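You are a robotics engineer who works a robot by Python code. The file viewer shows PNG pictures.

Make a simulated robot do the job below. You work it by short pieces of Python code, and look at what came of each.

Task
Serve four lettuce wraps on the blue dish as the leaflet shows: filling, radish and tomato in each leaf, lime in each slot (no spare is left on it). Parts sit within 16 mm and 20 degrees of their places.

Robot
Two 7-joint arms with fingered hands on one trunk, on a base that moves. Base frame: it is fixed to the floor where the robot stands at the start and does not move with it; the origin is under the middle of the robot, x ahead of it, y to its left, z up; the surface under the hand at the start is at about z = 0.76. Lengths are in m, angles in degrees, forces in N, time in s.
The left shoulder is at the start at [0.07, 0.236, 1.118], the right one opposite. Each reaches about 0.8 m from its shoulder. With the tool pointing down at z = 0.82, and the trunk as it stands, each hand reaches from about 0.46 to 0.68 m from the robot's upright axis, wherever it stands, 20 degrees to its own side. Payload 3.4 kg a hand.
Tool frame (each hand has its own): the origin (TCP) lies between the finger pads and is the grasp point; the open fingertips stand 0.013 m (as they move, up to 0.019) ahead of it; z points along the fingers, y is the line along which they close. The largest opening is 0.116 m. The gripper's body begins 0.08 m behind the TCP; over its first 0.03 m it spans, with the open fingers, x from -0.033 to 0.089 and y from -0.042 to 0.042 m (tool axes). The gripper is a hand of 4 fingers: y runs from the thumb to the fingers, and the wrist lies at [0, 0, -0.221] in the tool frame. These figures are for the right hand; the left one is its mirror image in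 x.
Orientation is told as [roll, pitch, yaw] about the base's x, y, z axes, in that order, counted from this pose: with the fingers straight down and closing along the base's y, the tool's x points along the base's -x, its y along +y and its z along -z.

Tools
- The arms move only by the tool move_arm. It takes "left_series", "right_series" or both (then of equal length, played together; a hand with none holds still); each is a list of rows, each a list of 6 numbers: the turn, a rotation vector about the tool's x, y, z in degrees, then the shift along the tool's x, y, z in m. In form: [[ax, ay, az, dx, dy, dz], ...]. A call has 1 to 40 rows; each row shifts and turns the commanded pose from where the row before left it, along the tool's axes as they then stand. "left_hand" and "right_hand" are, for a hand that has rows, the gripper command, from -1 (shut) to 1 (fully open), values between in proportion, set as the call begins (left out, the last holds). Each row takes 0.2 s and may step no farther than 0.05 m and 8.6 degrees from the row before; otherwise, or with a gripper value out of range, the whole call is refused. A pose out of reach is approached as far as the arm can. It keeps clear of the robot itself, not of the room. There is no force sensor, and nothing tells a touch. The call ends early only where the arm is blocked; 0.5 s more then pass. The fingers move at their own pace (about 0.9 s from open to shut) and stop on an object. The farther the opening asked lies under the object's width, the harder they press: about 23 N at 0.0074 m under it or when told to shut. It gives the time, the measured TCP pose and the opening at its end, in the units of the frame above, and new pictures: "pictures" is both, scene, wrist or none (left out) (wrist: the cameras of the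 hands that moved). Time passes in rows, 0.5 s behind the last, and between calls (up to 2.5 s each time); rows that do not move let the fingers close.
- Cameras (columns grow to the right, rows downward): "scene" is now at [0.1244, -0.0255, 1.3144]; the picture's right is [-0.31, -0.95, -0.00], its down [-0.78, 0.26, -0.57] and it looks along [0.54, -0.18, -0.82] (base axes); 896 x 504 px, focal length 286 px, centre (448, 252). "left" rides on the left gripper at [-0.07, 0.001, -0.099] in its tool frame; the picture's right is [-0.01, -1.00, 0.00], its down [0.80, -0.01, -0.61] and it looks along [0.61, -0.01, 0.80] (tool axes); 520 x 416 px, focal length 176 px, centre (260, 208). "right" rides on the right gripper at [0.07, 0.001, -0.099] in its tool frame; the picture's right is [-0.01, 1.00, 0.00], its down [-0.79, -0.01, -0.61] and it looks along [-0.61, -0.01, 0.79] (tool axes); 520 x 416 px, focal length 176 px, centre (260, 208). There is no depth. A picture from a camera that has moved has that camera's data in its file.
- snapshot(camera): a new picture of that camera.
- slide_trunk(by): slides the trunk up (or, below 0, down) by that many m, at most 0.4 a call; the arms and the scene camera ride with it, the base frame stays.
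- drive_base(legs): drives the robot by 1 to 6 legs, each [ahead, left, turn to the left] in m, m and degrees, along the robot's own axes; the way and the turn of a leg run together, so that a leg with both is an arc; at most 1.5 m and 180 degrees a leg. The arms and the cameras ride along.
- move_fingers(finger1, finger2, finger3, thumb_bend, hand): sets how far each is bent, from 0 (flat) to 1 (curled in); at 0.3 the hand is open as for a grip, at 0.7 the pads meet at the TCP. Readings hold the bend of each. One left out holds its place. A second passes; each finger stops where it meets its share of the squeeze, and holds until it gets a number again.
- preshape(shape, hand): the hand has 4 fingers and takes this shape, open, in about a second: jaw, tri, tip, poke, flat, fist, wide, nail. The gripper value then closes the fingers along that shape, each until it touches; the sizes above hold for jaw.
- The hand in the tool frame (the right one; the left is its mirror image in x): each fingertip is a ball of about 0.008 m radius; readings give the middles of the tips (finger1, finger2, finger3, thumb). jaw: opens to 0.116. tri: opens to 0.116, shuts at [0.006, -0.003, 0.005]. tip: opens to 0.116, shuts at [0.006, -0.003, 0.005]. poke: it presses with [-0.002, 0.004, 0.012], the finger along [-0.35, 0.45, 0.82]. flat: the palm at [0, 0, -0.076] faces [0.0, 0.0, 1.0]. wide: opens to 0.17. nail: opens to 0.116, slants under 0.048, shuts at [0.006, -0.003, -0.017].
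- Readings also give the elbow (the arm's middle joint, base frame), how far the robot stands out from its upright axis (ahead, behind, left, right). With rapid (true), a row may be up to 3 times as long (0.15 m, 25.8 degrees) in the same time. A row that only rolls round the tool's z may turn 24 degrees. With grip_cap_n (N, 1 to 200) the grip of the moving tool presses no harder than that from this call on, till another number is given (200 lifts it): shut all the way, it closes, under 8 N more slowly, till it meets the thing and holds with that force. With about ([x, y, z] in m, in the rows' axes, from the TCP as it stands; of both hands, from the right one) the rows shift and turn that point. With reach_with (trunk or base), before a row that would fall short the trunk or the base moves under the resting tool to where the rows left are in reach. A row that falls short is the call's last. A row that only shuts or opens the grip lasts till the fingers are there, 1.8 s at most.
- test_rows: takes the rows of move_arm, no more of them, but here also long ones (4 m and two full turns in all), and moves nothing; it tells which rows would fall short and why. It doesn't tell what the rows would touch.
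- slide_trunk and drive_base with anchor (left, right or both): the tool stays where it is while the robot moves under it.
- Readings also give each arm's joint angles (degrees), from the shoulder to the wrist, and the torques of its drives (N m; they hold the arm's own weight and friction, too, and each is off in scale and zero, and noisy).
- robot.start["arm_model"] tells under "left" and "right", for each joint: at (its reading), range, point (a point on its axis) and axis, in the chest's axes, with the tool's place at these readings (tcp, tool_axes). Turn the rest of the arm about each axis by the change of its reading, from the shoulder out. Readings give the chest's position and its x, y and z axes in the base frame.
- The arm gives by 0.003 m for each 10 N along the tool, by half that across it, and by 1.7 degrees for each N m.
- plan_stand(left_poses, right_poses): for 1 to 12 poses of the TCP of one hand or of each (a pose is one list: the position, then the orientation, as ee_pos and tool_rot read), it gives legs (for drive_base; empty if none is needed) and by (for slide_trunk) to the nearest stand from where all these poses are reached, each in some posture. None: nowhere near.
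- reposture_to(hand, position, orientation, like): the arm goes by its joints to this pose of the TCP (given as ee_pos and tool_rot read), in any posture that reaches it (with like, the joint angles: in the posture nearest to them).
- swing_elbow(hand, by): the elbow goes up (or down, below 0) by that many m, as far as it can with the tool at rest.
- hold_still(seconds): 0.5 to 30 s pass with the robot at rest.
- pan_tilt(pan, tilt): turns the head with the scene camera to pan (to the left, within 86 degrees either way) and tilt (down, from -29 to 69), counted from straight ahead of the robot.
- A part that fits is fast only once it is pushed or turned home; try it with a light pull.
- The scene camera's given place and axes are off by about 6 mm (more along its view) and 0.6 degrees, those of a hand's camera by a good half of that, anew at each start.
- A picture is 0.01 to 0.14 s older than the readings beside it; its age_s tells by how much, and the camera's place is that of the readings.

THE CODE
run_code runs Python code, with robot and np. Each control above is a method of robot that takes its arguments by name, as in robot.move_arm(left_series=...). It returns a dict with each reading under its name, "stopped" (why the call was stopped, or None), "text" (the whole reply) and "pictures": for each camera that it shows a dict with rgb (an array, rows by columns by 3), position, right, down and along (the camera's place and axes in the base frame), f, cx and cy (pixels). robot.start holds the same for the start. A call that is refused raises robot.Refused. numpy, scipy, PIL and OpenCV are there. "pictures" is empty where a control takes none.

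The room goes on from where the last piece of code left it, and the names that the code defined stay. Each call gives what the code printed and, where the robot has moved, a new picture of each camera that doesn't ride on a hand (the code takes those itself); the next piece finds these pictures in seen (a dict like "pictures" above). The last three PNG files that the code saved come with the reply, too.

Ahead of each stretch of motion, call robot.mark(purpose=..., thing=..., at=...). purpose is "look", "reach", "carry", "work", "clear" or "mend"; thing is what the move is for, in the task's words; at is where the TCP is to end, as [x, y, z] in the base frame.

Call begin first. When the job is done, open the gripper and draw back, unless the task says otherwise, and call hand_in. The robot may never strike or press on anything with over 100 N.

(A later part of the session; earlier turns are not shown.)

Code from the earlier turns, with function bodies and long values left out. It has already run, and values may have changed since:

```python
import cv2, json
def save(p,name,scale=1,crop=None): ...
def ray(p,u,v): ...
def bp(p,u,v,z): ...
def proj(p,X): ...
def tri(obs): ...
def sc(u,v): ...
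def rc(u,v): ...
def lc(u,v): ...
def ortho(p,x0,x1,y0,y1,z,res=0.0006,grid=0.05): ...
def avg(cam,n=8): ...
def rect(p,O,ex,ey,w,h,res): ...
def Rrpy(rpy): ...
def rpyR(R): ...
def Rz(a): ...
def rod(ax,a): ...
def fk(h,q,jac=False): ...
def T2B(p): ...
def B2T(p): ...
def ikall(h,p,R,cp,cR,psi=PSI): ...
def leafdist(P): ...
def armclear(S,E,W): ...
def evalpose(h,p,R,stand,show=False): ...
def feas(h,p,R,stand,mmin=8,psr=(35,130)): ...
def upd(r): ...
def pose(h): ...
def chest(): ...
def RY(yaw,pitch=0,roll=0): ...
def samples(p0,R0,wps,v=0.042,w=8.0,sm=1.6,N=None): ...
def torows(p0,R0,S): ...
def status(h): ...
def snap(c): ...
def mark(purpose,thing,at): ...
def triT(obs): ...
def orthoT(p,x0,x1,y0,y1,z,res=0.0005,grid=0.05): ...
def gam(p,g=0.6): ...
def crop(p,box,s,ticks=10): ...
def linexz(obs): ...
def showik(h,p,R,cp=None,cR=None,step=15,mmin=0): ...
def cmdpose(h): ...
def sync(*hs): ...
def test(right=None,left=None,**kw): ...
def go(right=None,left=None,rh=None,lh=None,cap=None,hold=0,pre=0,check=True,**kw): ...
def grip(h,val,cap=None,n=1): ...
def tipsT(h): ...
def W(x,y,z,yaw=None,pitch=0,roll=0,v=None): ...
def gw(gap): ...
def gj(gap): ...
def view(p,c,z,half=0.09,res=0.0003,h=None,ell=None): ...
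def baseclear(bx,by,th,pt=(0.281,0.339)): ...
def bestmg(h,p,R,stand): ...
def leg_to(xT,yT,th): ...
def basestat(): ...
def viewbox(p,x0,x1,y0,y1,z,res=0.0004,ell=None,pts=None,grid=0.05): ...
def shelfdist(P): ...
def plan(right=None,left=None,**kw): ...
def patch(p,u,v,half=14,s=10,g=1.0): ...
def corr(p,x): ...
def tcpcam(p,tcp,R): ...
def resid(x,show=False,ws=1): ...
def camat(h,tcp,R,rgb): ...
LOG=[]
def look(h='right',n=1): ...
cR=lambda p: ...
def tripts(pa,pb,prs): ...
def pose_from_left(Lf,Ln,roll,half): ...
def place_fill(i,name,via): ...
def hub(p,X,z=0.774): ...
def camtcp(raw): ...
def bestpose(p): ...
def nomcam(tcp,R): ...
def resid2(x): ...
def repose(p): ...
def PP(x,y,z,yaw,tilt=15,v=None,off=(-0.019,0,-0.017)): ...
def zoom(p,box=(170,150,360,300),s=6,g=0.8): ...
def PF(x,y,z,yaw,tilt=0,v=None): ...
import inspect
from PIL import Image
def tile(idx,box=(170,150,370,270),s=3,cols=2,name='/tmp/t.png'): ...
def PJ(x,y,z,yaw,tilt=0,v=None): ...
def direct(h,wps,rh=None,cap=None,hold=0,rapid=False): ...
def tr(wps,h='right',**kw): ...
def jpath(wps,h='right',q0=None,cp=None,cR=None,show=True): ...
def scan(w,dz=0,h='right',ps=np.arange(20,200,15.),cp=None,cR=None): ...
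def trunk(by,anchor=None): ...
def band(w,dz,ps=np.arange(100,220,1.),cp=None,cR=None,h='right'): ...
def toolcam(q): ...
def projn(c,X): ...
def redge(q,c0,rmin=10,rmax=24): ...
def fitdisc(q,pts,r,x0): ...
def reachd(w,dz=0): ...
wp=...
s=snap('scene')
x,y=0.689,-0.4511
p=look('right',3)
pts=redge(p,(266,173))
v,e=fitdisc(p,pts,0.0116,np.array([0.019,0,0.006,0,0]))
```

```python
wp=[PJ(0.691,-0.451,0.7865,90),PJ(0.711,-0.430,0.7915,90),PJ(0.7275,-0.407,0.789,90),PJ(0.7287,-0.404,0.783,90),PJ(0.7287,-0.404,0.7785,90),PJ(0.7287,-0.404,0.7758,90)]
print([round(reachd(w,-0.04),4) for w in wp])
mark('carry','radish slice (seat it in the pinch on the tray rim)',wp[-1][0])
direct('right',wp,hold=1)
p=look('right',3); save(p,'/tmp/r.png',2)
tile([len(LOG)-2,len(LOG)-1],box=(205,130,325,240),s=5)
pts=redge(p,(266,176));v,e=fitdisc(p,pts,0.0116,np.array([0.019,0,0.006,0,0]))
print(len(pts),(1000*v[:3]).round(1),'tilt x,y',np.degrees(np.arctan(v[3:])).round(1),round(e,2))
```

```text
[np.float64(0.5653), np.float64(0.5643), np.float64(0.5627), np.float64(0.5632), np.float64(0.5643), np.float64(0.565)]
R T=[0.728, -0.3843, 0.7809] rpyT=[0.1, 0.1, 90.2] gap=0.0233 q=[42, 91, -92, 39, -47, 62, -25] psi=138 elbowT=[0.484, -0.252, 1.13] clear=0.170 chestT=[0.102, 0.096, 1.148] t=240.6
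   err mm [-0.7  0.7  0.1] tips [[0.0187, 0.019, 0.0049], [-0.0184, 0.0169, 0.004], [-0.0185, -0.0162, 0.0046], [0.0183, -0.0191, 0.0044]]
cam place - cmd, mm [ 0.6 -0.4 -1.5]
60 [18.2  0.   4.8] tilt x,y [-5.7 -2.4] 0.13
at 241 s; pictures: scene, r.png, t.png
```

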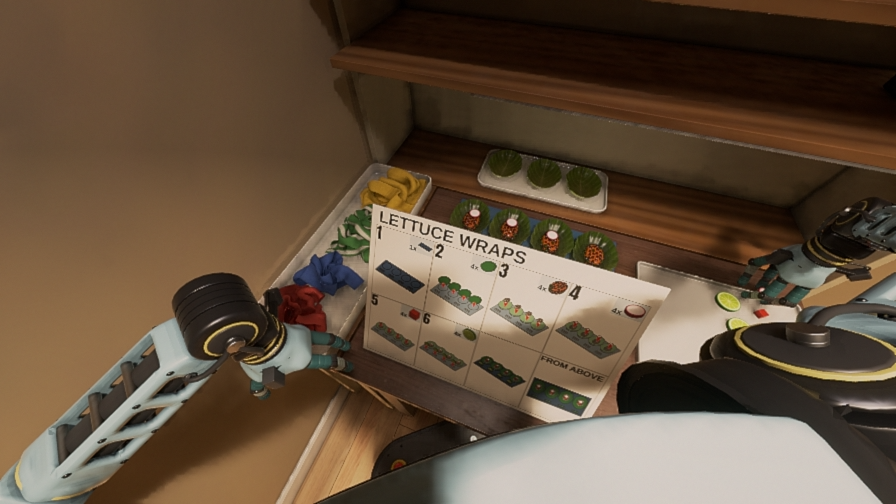

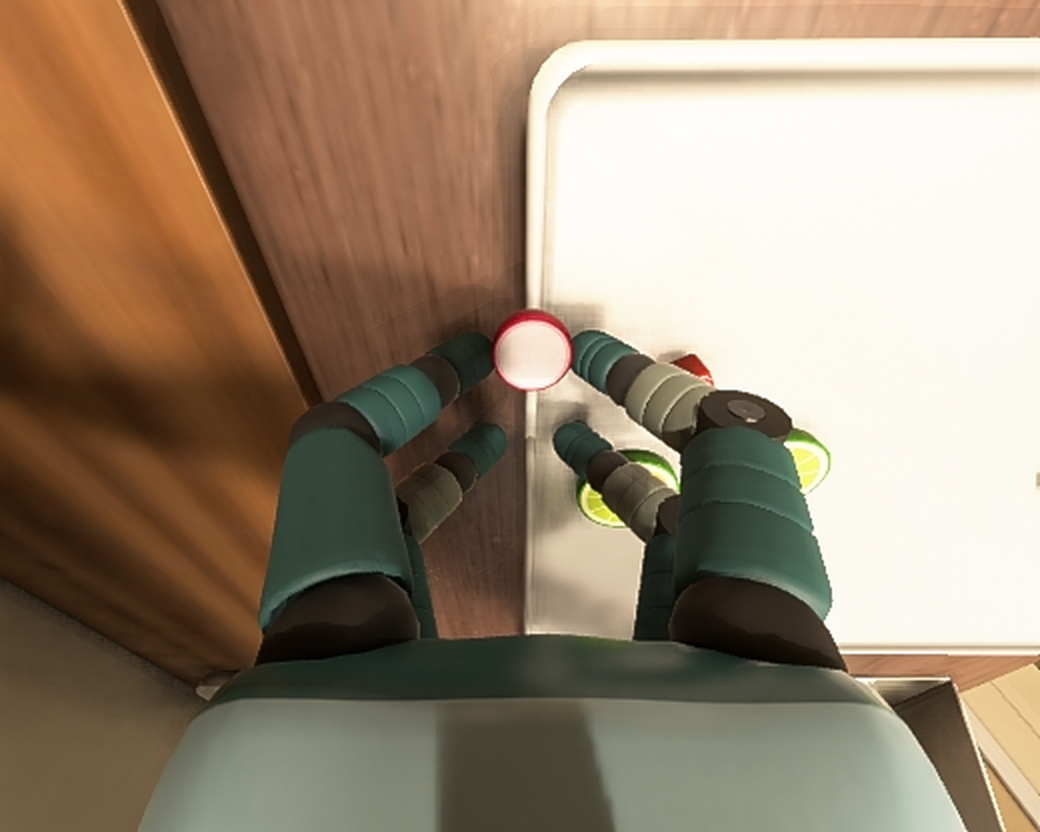

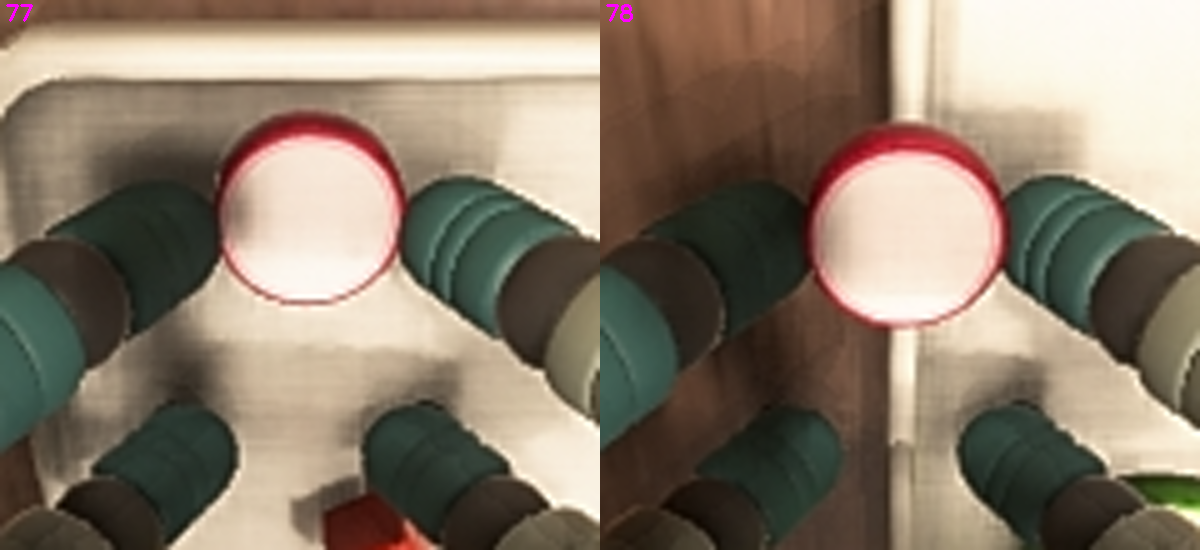

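```python
wp=[PJ(0.7255,-0.40,0.792,91,v=0.012),PJ(0.688,-0.33,0.815,110),PJ(0.695,-0.15,0.823,160),PJ(0.702,-0.07,0.823,176),PJ(0.708,-0.0405,0.81,178,v=0.02)]
mark('carry','radish slice',PJ(0.708,-0.0405,0.80,178)[0])
go(right=wp,w=8.4)
p=look('right',3); save(gam(p,0.7),'/tmp/r.png',2)
Image.fromarray(viewbox(gam(p,0.6),0.64,0.77,-0.10,0.11,0.790,res=0.00018,grid=0.02).astype(np.uint8)).save('/tmp/v.png')
```

```text
Traceback (most recent call last):
  File "code113", line 3, in <module>
    go(right=wp,w=8.4)
    ~~^^^^^^^^^^^^^^^^
  File "code19", line 14, in go
    a,end=plan(right,left,**kw)
          ~~~~^^^^^^^^^^^^^^^^^
  File "code30", line 12, in plan
    if a<0.058 or b<0.07: raise RuntimeError('wrist near shelf %.3f / leaflet %.3f'%(a,b))
                          ^^^^^^^^^^^^^^^^^^^^^^^^^^^^^^^^^^^^^^^^^^^^^^^^^^^^^^^^^^^^^^^^
RuntimeError: wrist near shelf 0.058 / leaflet 0.212
at 241 s; pictures: none, as the robot has not moved
```

```python
wp=[PJ(0.724,-0.40,0.789,91,v=0.012),PJ(0.684,-0.33,0.805,110),PJ(0.69,-0.15,0.823,160),PJ(0.701,-0.07,0.823,176),PJ(0.708,-0.0405,0.81,178,v=0.02)]
go(right=wp,w=8.4)
p=look('right',3); save(gam(p,0.7),'/tmp/r.png',2)
Image.fromarray(viewbox(gam(p,0.6),0.64,0.77,-0.10,0.11,0.790,res=0.00018,grid=0.02).astype(np.uint8)).save('/tmp/v.png')
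```

```text
R T=[0.6897, -0.0391, 0.8135] rpyT=[0.2, -0.2, 177.7] gap=0.0234 q=[43, 91, -64, 104, -94, 70, -36] psi=103 elbowT=[0.492, -0.246, 1.142] clear=0.165 chestT=[0.102, 0.097, 1.15] t=244.8
   err mm [ 0.6  0.8 -1.5]
cam place - cmd, mm [-0.1  0.5 -2.6]
at 245 s; pictures: scene, r.png, v.png
```

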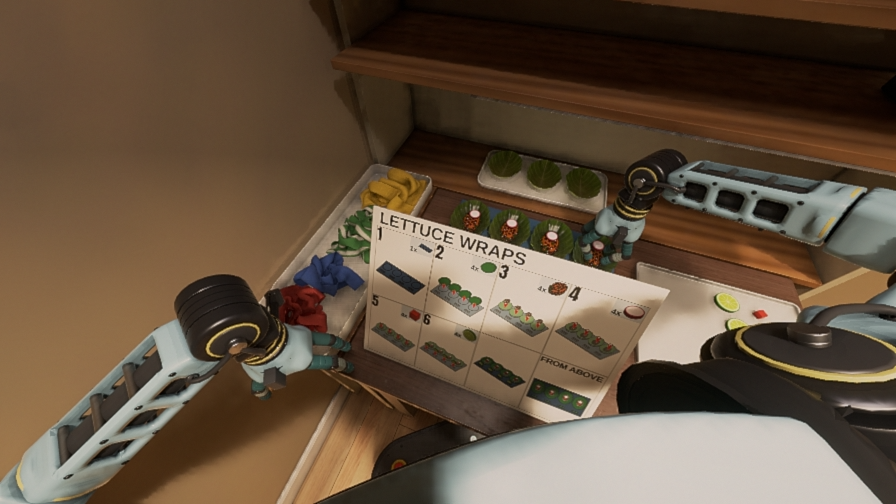

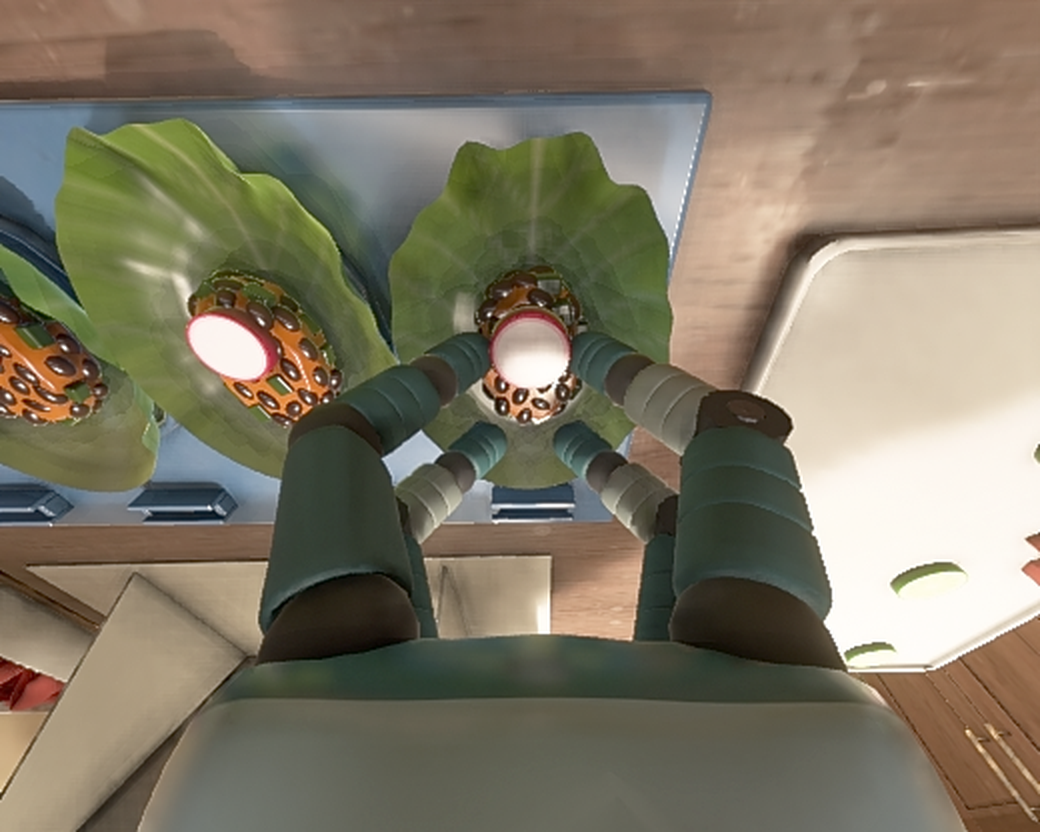

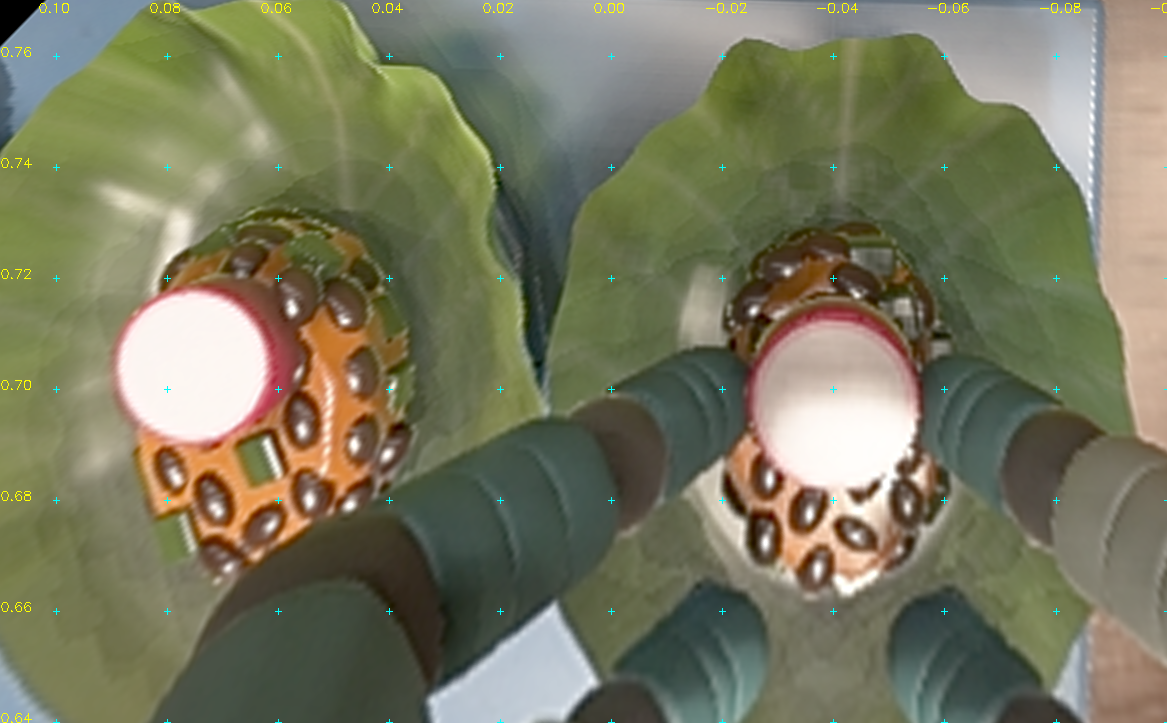

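```python
go(right=[PJ(0.7092,-0.0405,0.8025,178,v=0.006)])
mark('clear','radish slice',PJ(0.7092,-0.0405,0.81,178)[0])
direct('right',[PJ(0.7092,-0.0405,0.8028,178),PJ(0.7092,-0.0405,0.8035,178),PJ(0.7092,-0.0405,0.812,178)],rh=gj(0.034))
p=look('right',3); save(gam(p,0.7),'/tmp/a.png',2)
ims=[viewbox(gam(LOG[i],0.6),0.58,0.72,-0.10,0.02,0.800,res=0.00025,grid=0.02) for i in (len(LOG)-1,56)]
Image.fromarray(np.hstack(ims).astype(np.uint8)).save('/tmp/v.png')
print([B2T(LOG[i]['position']).round(4) for i in (len(LOG)-1,56)])
```

```text
R T=[0.6902, -0.0401, 0.8053] rpyT=[0.2, -0.3, 177.6] gap=0.0234 q=[42, 90, -64, 103, -95, 69, -36] psi=103 elbowT=[0.489, -0.241, 1.141] clear=0.161 chestT=[0.102, 0.097, 1.15] t=245.6
   err mm [-0.  -0.3 -2.2]
R T=[0.6911, -0.0395, 0.8156] rpyT=[0.2, -0.2, 177.7] gap=0.0340 q=[43, 91, -63, 104, -94, 70, -36] psi=103 elbowT=[0.494, -0.247, 1.144] clear=0.167 chestT=[0.102, 0.097, 1.15] t=247.4
   err mm [ 0.9  0.3 -1.4] tips [[0.0185, 0.0254, 0.0054], [-0.0196, 0.0247, 0.0056], [-0.0192, -0.025, 0.0042], [0.0181, -0.0243, 0.005]]
cam place - cmd, mm [-0.1 -0.5 -3.4]
[array([ 0.7628, -0.0385,  0.914 ]), array([ 0.6893, -0.1453,  0.8775])]
at 247 s; pictures: scene, a.png, v.png
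```

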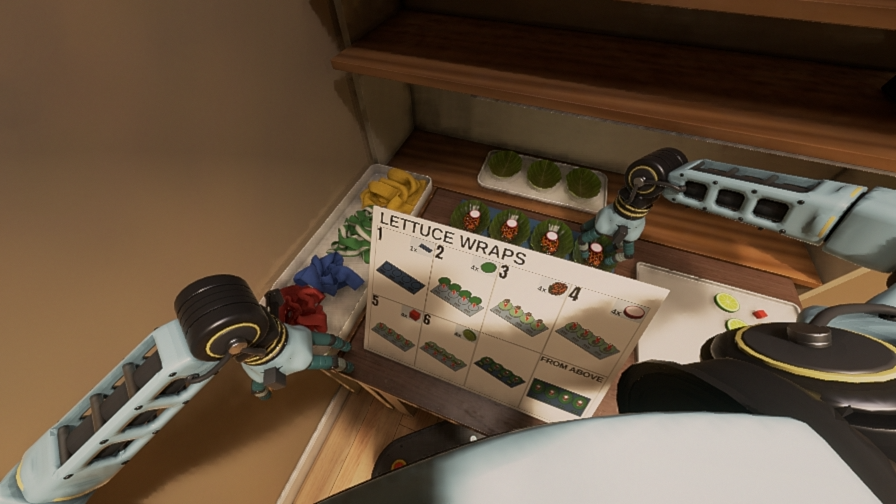

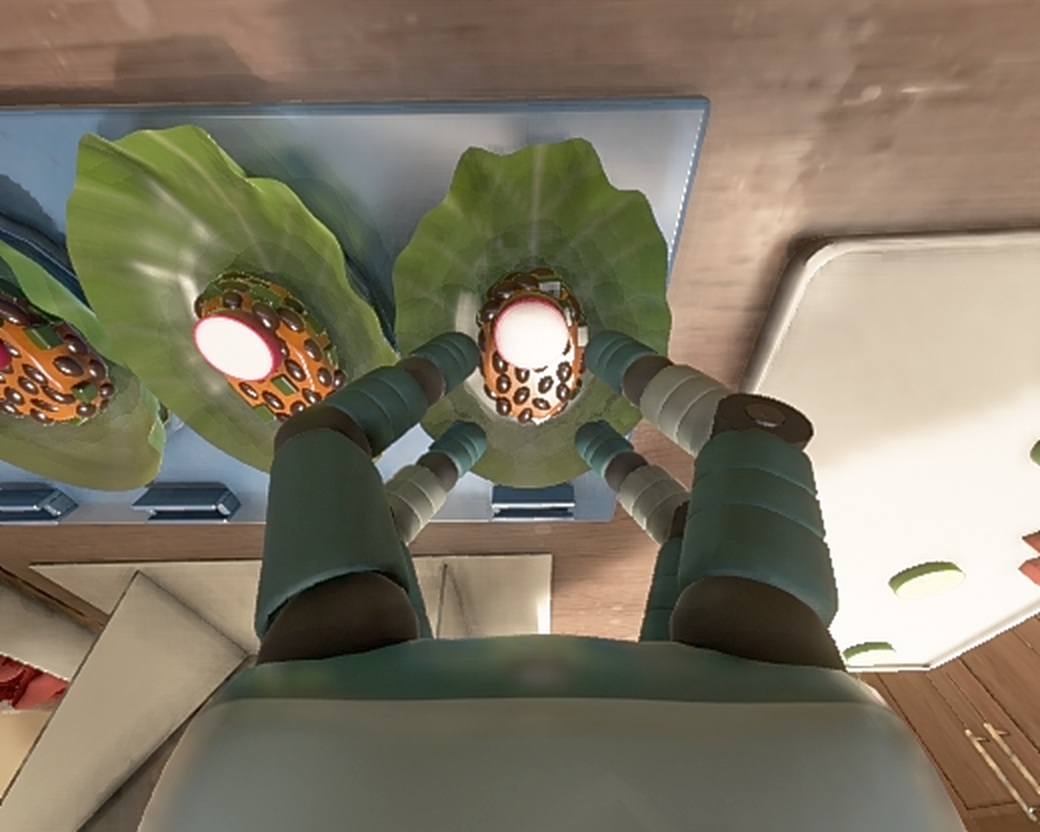

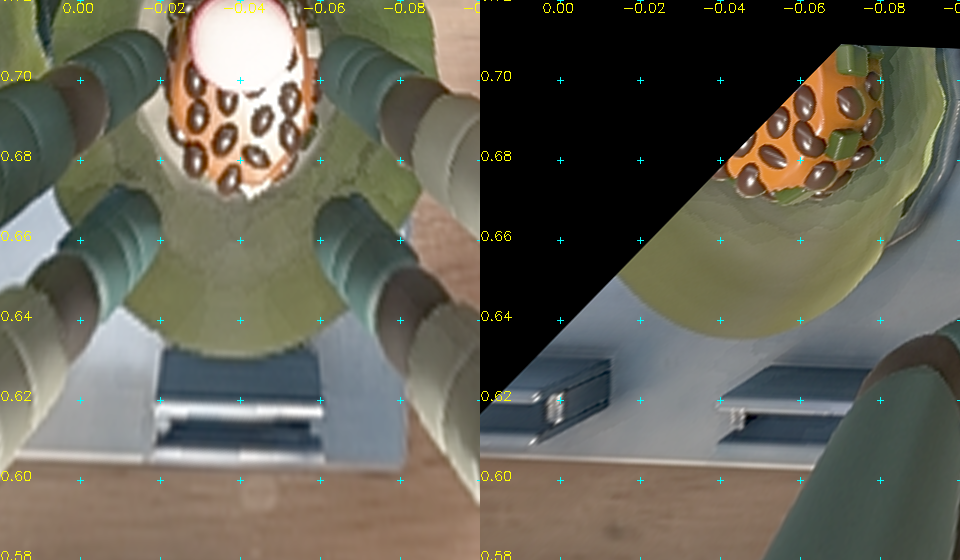

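```python
TT=-4
print(B2T(RY(178,TT)[:,2]),B2T(RY(178,TT)[:,0]))
mark('reach','tomato cube',PJ(0.675,-0.389,0.7755,209,TT)[0])
wp=[PJ(0.704,-0.046,0.82,178,0,v=0.02),PJ(0.695,-0.10,0.823,182,0),PJ(0.678,-0.28,0.818,200,-3),PJ(0.675,-0.37,0.806,208,TT),PJ(0.675,-0.388,0.797,209,TT,v=0.02)]
go(right=wp,rh=gj(0.026))
p=look('right',3); save(p,'/tmp/r.png',2)
Image.fromarray(view(p,(0.675,-0.389),0.7785,half=0.04,res=0.0001).astype(np.uint8)).save('/tmp/v.png')
```

```text
[-0.06971398  0.00243447 -0.99756405] [ 0.99695636 -0.03481448 -0.06975647]
R T=[0.6578, -0.3965, 0.8024] rpyT=[-0.1, -4.0, -151.1] gap=0.0268 q=[50, 109, -99, 65, -56, 58, -136] psi=139 elbowT=[0.433, -0.284, 1.184] clear=0.198 chestT=[0.101, 0.096, 1.146] t=250.4
   err mm [-0.9  0.5 -0.9]
cam place - cmd, mm [-0.2 -1.6 -2.2]
at 250 s; pictures: scene, r.png, v.png
```

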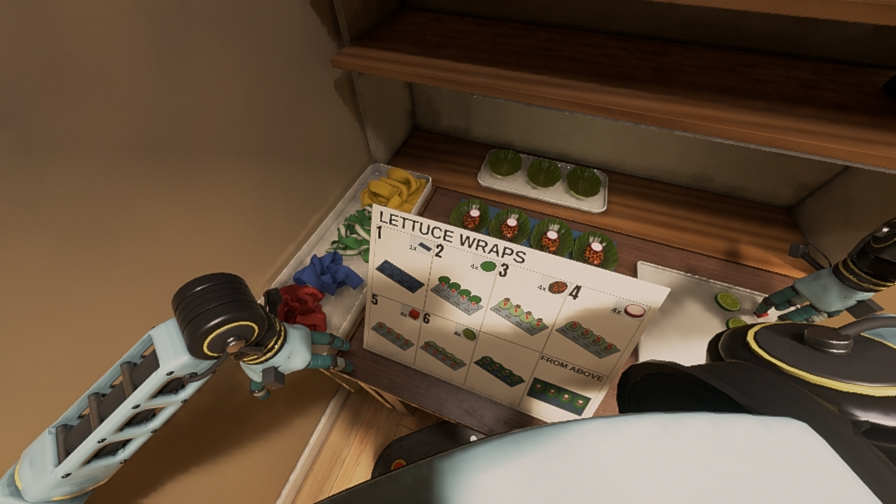

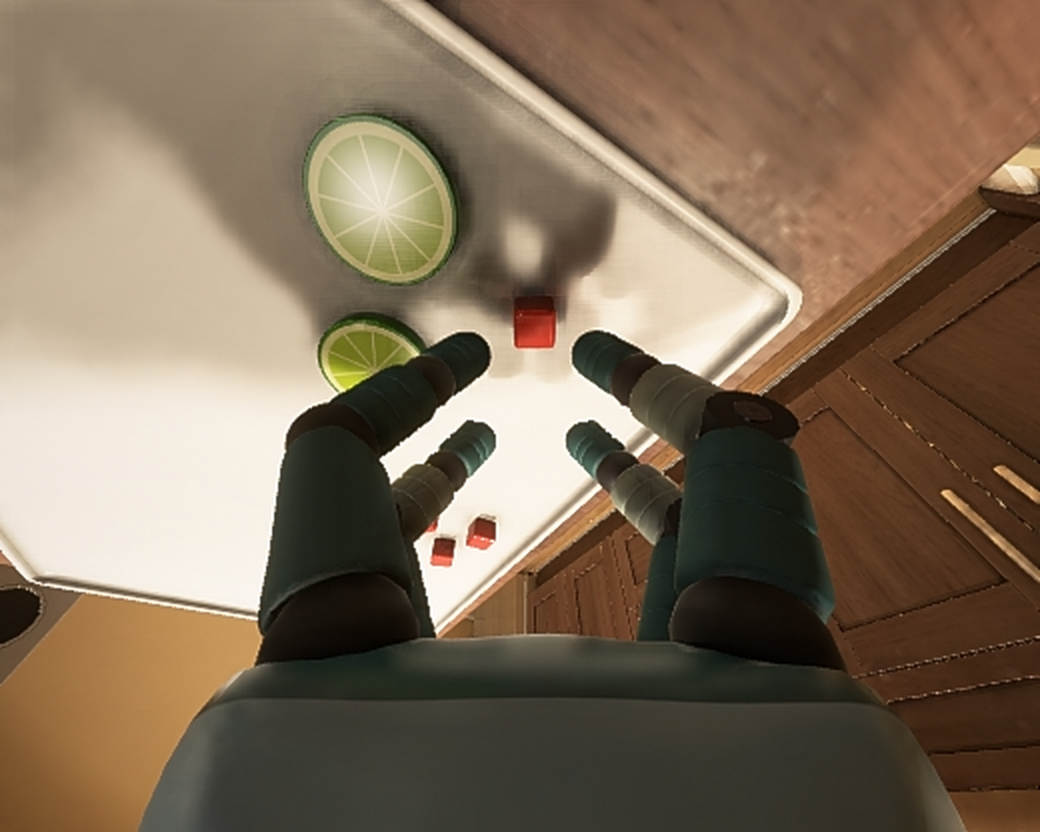

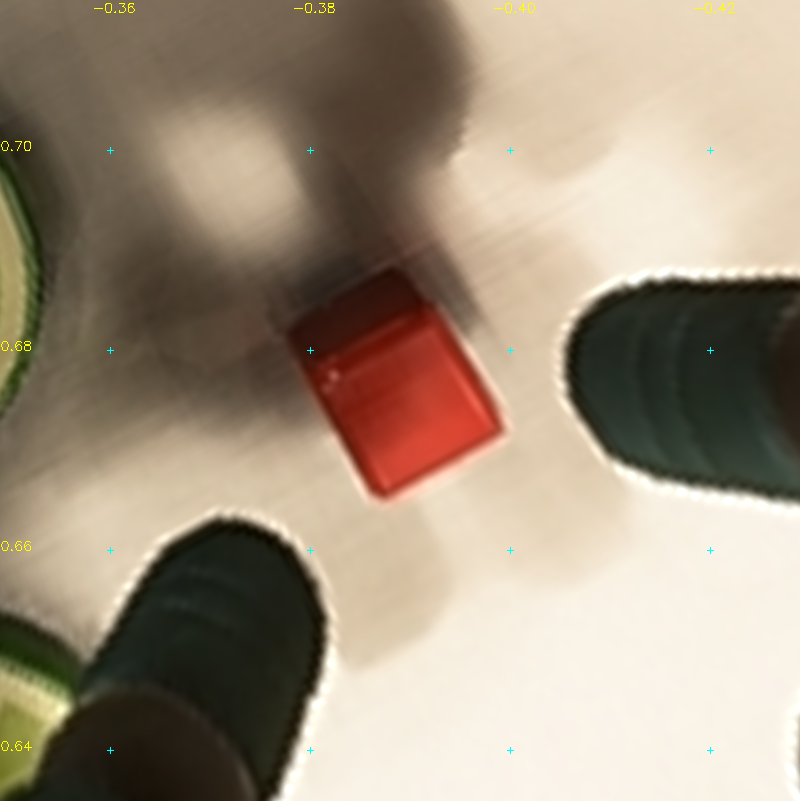

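```python
x,y=0.6748,-0.3898
go(right=[PJ(x,y,0.786,209,TT,v=0.009),PJ(x,y,0.7762,209,TT,v=0.006)])
direct('right',[PJ(x,y,0.7762,209,TT)],rh=gj(0.008),cap=3,hold=2)
p=look('right',3)
tile([len(LOG)-1],box=(205,130,325,240),s=6,cols=1)
```

```text
R T=[0.6587, -0.3993, 0.7816] rpyT=[-0.1, -3.9, -151.1] gap=0.0268 q=[50, 105, -103, 61, -53, 56, -138] psi=143 elbowT=[0.442, -0.279, 1.173] clear=0.193 chestT=[0.101, 0.095, 1.146] t=251.7
   err mm [ 0.2 -0.5 -0.9]
R T=[0.6582, -0.3989, 0.7814] rpyT=[0.0, -3.9, -151.1] gap=0.0106 q=[50, 105, -103, 61, -53, 56, -138] psi=143 elbowT=[0.442, -0.279, 1.173] clear=0.194 chestT=[0.101, 0.096, 1.146] t=253.1
   err mm [-0.3 -0.1 -1.1] tips [[0.0191, 0.014, 0.0045], [-0.019, 0.0105, 0.0033], [-0.0187, -0.0092, 0.0028], [0.0175, -0.0142, 0.0057]]
cam place - cmd, mm [-0.4 -1.2 -1.6]
at 253 s; pictures: scene, t.png
```

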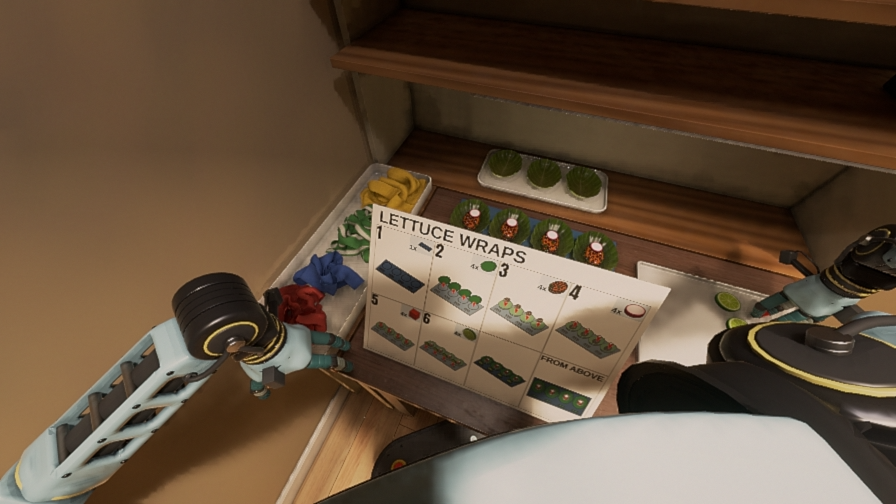

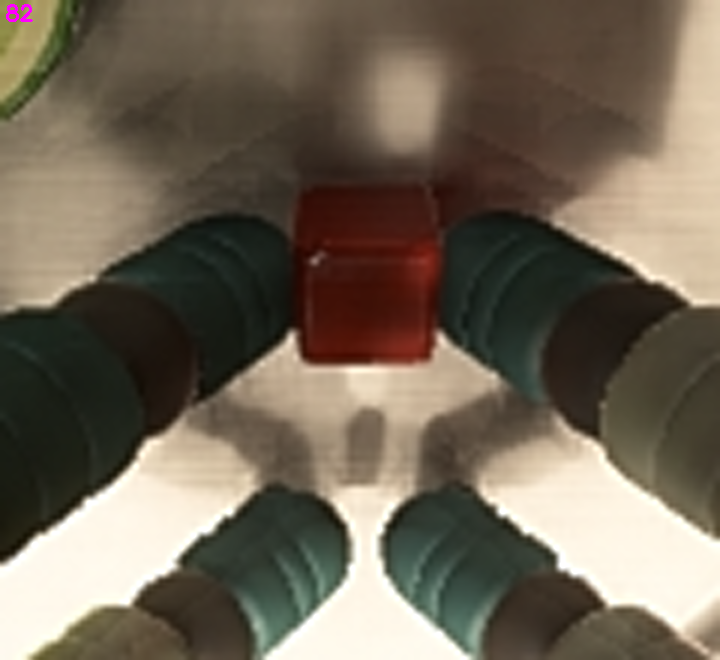

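```python
wp=[PJ(0.6748,-0.387,0.792,209,TT,v=0.014),PJ(0.678,-0.31,0.815,202,TT),PJ(0.682,-0.13,0.826,183,TT),PJ(0.684,-0.07,0.826,178,TT),PJ(0.685,-0.040,0.817,178,TT,v=0.02)]
mark('carry','tomato cube',PJ(0.6855,-0.040,0.807,178,TT)[0])
go(right=wp)
p=look('right',3); save(gam(p,0.7),'/tmp/r.png',2)
Image.fromarray(viewbox(gam(p,0.6),0.64,0.74,-0.10,0.10,0.800,res=0.00016,grid=0.01).astype(np.uint8)).save('/tmp/v.png')
```

```text
R T=[0.6673, -0.0387, 0.8205] rpyT=[0.1, -4.1, 178.3] gap=0.0107 q=[43, 93, -63, 106, -90, 73, -36] psi=103 elbowT=[0.486, -0.247, 1.148] clear=0.162 chestT=[0.103, 0.097, 1.148] t=256.2
   err mm [ 0.9  0.6 -2.8]
cam place - cmd, mm [ 1.2  0.2 -4.3]
at 256 s; pictures: scene, r.png, v.png
```

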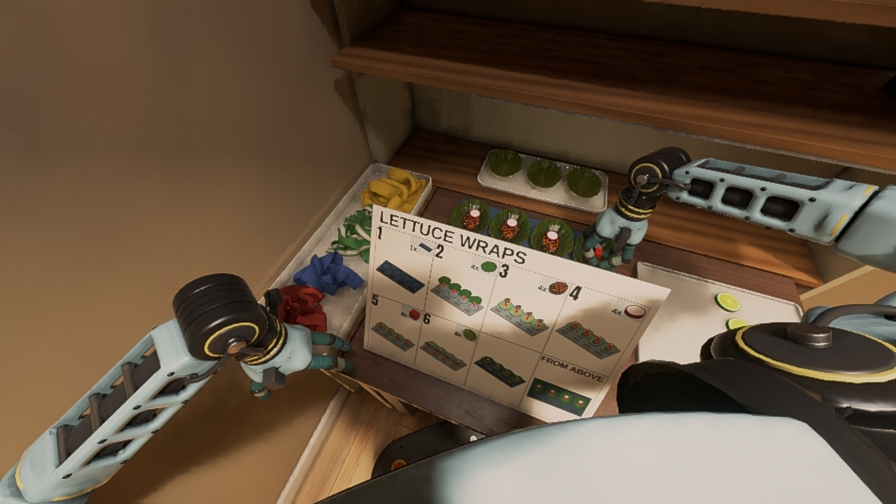

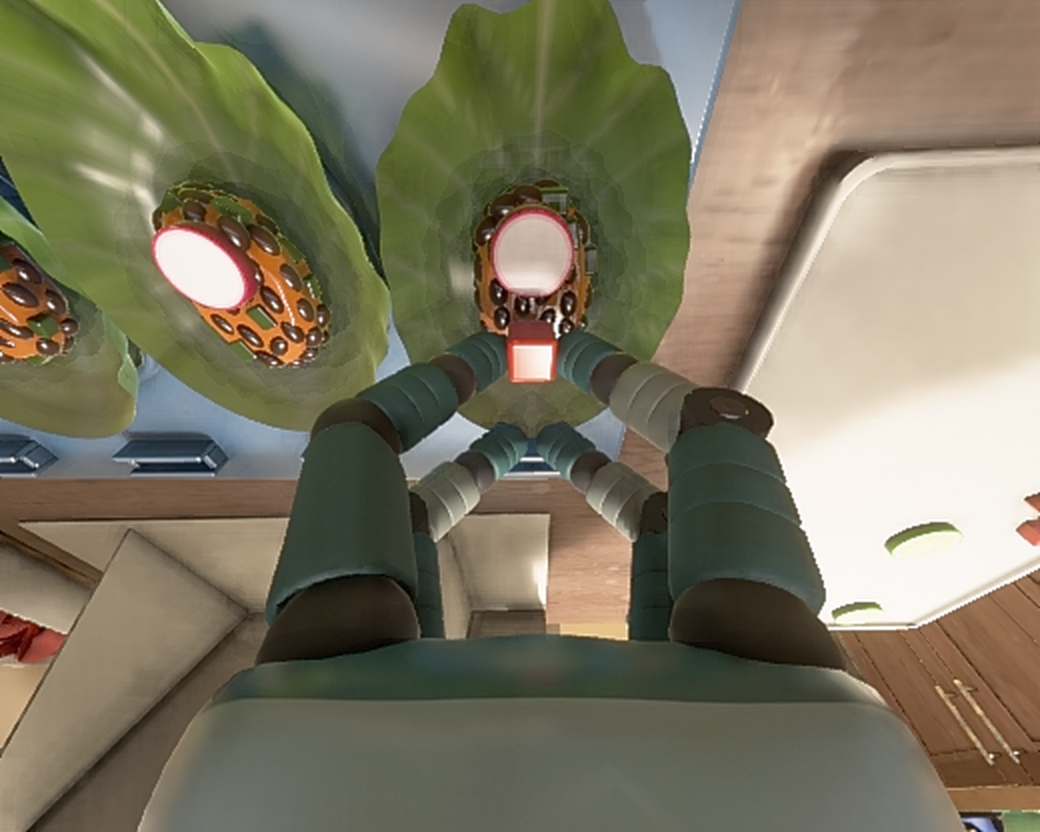

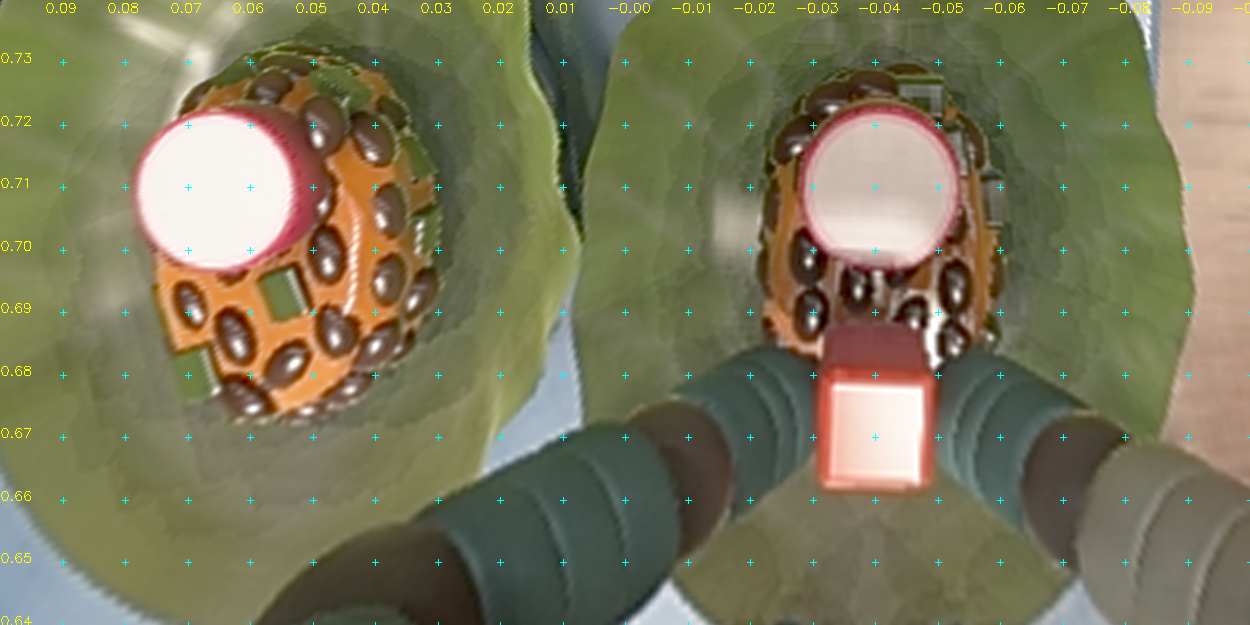

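```python
go(right=[PJ(0.6862,-0.0402,0.8075,178,TT,v=0.006)])
p=look('right')
mark('clear','tomato cube',PJ(0.686,-0.0402,0.825,178,TT)[0])
direct('right',[PJ(0.6862,-0.0402,0.8078,178,TT),PJ(0.6862,-0.0402,0.8088,178,TT),PJ(0.686,-0.0402,0.816,178,TT),PJ(0.6855,-0.0402,0.825,178,TT)],rh=gj(0.026))
p=look('right',3); save(gam(p,0.7),'/tmp/r.png',2)
Image.fromarray(viewbox(gam(p,0.6),0.64,0.74,-0.10,0.10,0.809,res=0.00016,grid=0.01).astype(np.uint8)).save('/tmp/v.png')
Image.fromarray(viewbox(LOG[75],0.45,0.56,-0.47,-0.32,0.7785,res=0.00016,grid=0.01).astype(np.uint8)).save('/tmp/t.png')
```

```text
R T=[0.6681, -0.0402, 0.8119] rpyT=[0.1, -4.2, 177.8] gap=0.0107 q=[42, 92, -64, 105, -91, 72, -36] psi=104 elbowT=[0.491, -0.248, 1.145] clear=0.162 chestT=[0.103, 0.097, 1.148] t=257.3
   err mm [ 0.5 -0.7 -1.9]
cam place - cmd, mm [ 1.3  0.5 -4. ]
R T=[0.6669, -0.0389, 0.8296] rpyT=[0.1, -4.1, 177.8] gap=0.0253 q=[43, 94, -62, 107, -89, 74, -36] psi=104 elbowT=[0.484, -0.253, 1.155] clear=0.166 chestT=[0.103, 0.097, 1.148] t=259.2
   err mm [ 0.   0.7 -1.7] tips [[0.0185, 0.0204, 0.0053], [-0.0192, 0.0215, 0.0053], [-0.0189, -0.021, 0.0052], [0.018, -0.0218, 0.0046]]
cam place - cmd, mm [ 2.  -0.4 -2.5]
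at 259 s; pictures: scene, r.png, v.png, t.png
```

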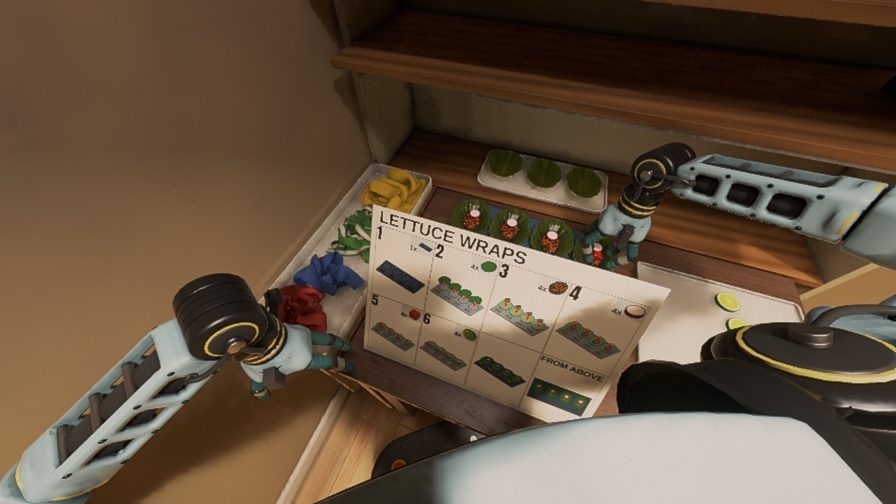

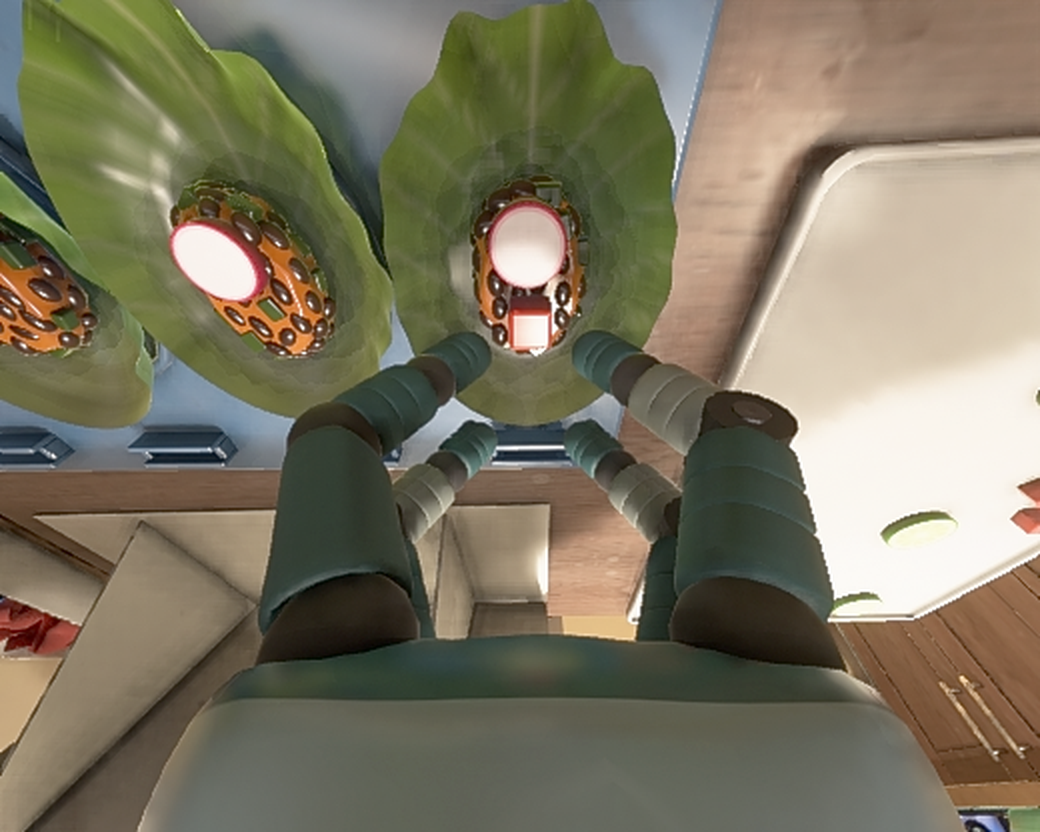

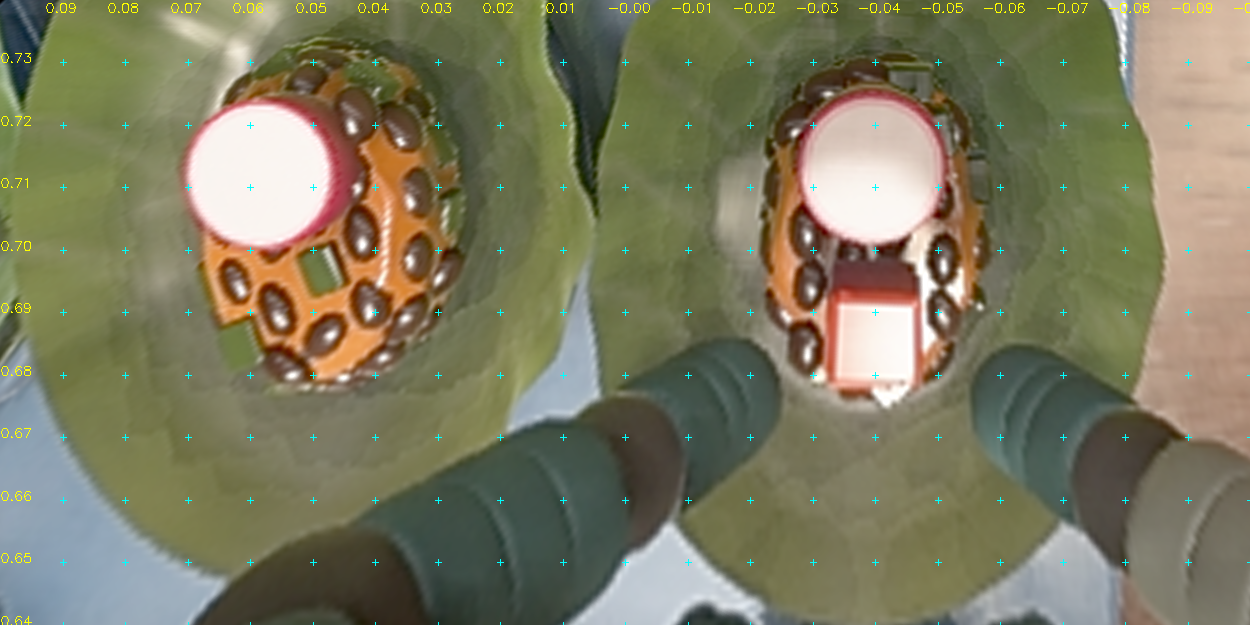

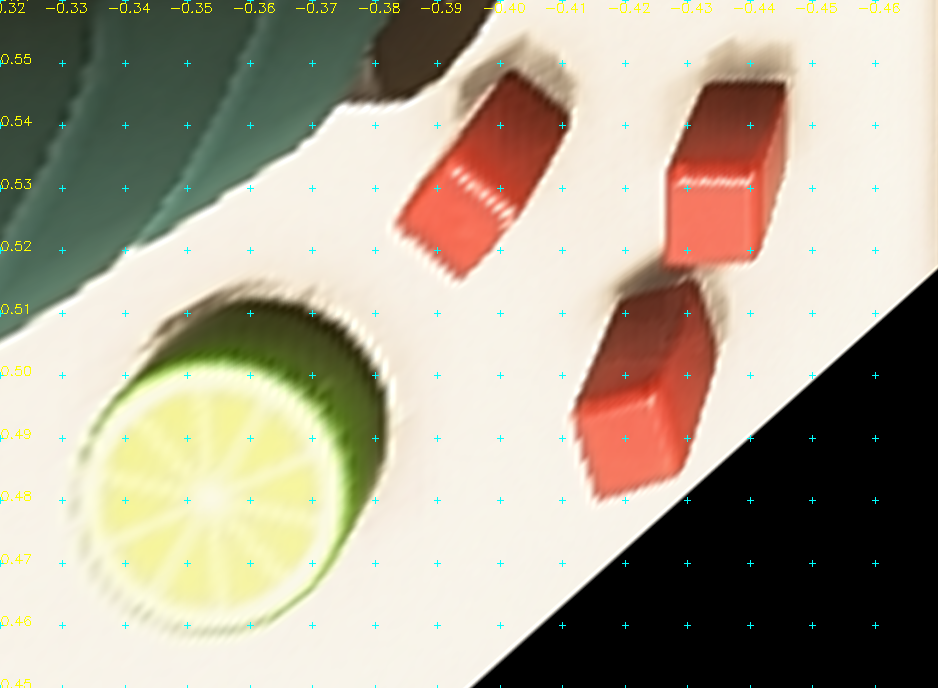

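```python
mark('reach','tomato cube',PJ(0.489,-0.421,0.776,191,TT)[0])
wp=[PJ(0.675,-0.09,0.828,179,TT),PJ(0.58,-0.27,0.825,185,TT),PJ(0.50,-0.40,0.812,190,TT),PJ(0.489,-0.421,0.798,191,TT,v=0.02)]
go(right=wp)
p=look('right',3); save(p,'/tmp/r.png',2)
Image.fromarray(viewbox(p,0.45,0.55,-0.46,-0.36,0.7795,res=0.000125,grid=0.01).astype(np.uint8)).save('/tmp/v.png')
```

```text
R T=[0.4713, -0.423, 0.8032] rpyT=[0.1, -4.3, -169.3] gap=0.0255 q=[59, 139, -117, 94, -65, 48, -122] psi=140 elbowT=[0.292, -0.307, 1.234] clear=0.208 chestT=[0.101, 0.095, 1.146] t=263.0
   err mm [ 0.5  1.5 -1.1]
cam place - cmd, mm [ 0.5  0.5 -4.1]
at 263 s; pictures: scene, r.png, v.png
```

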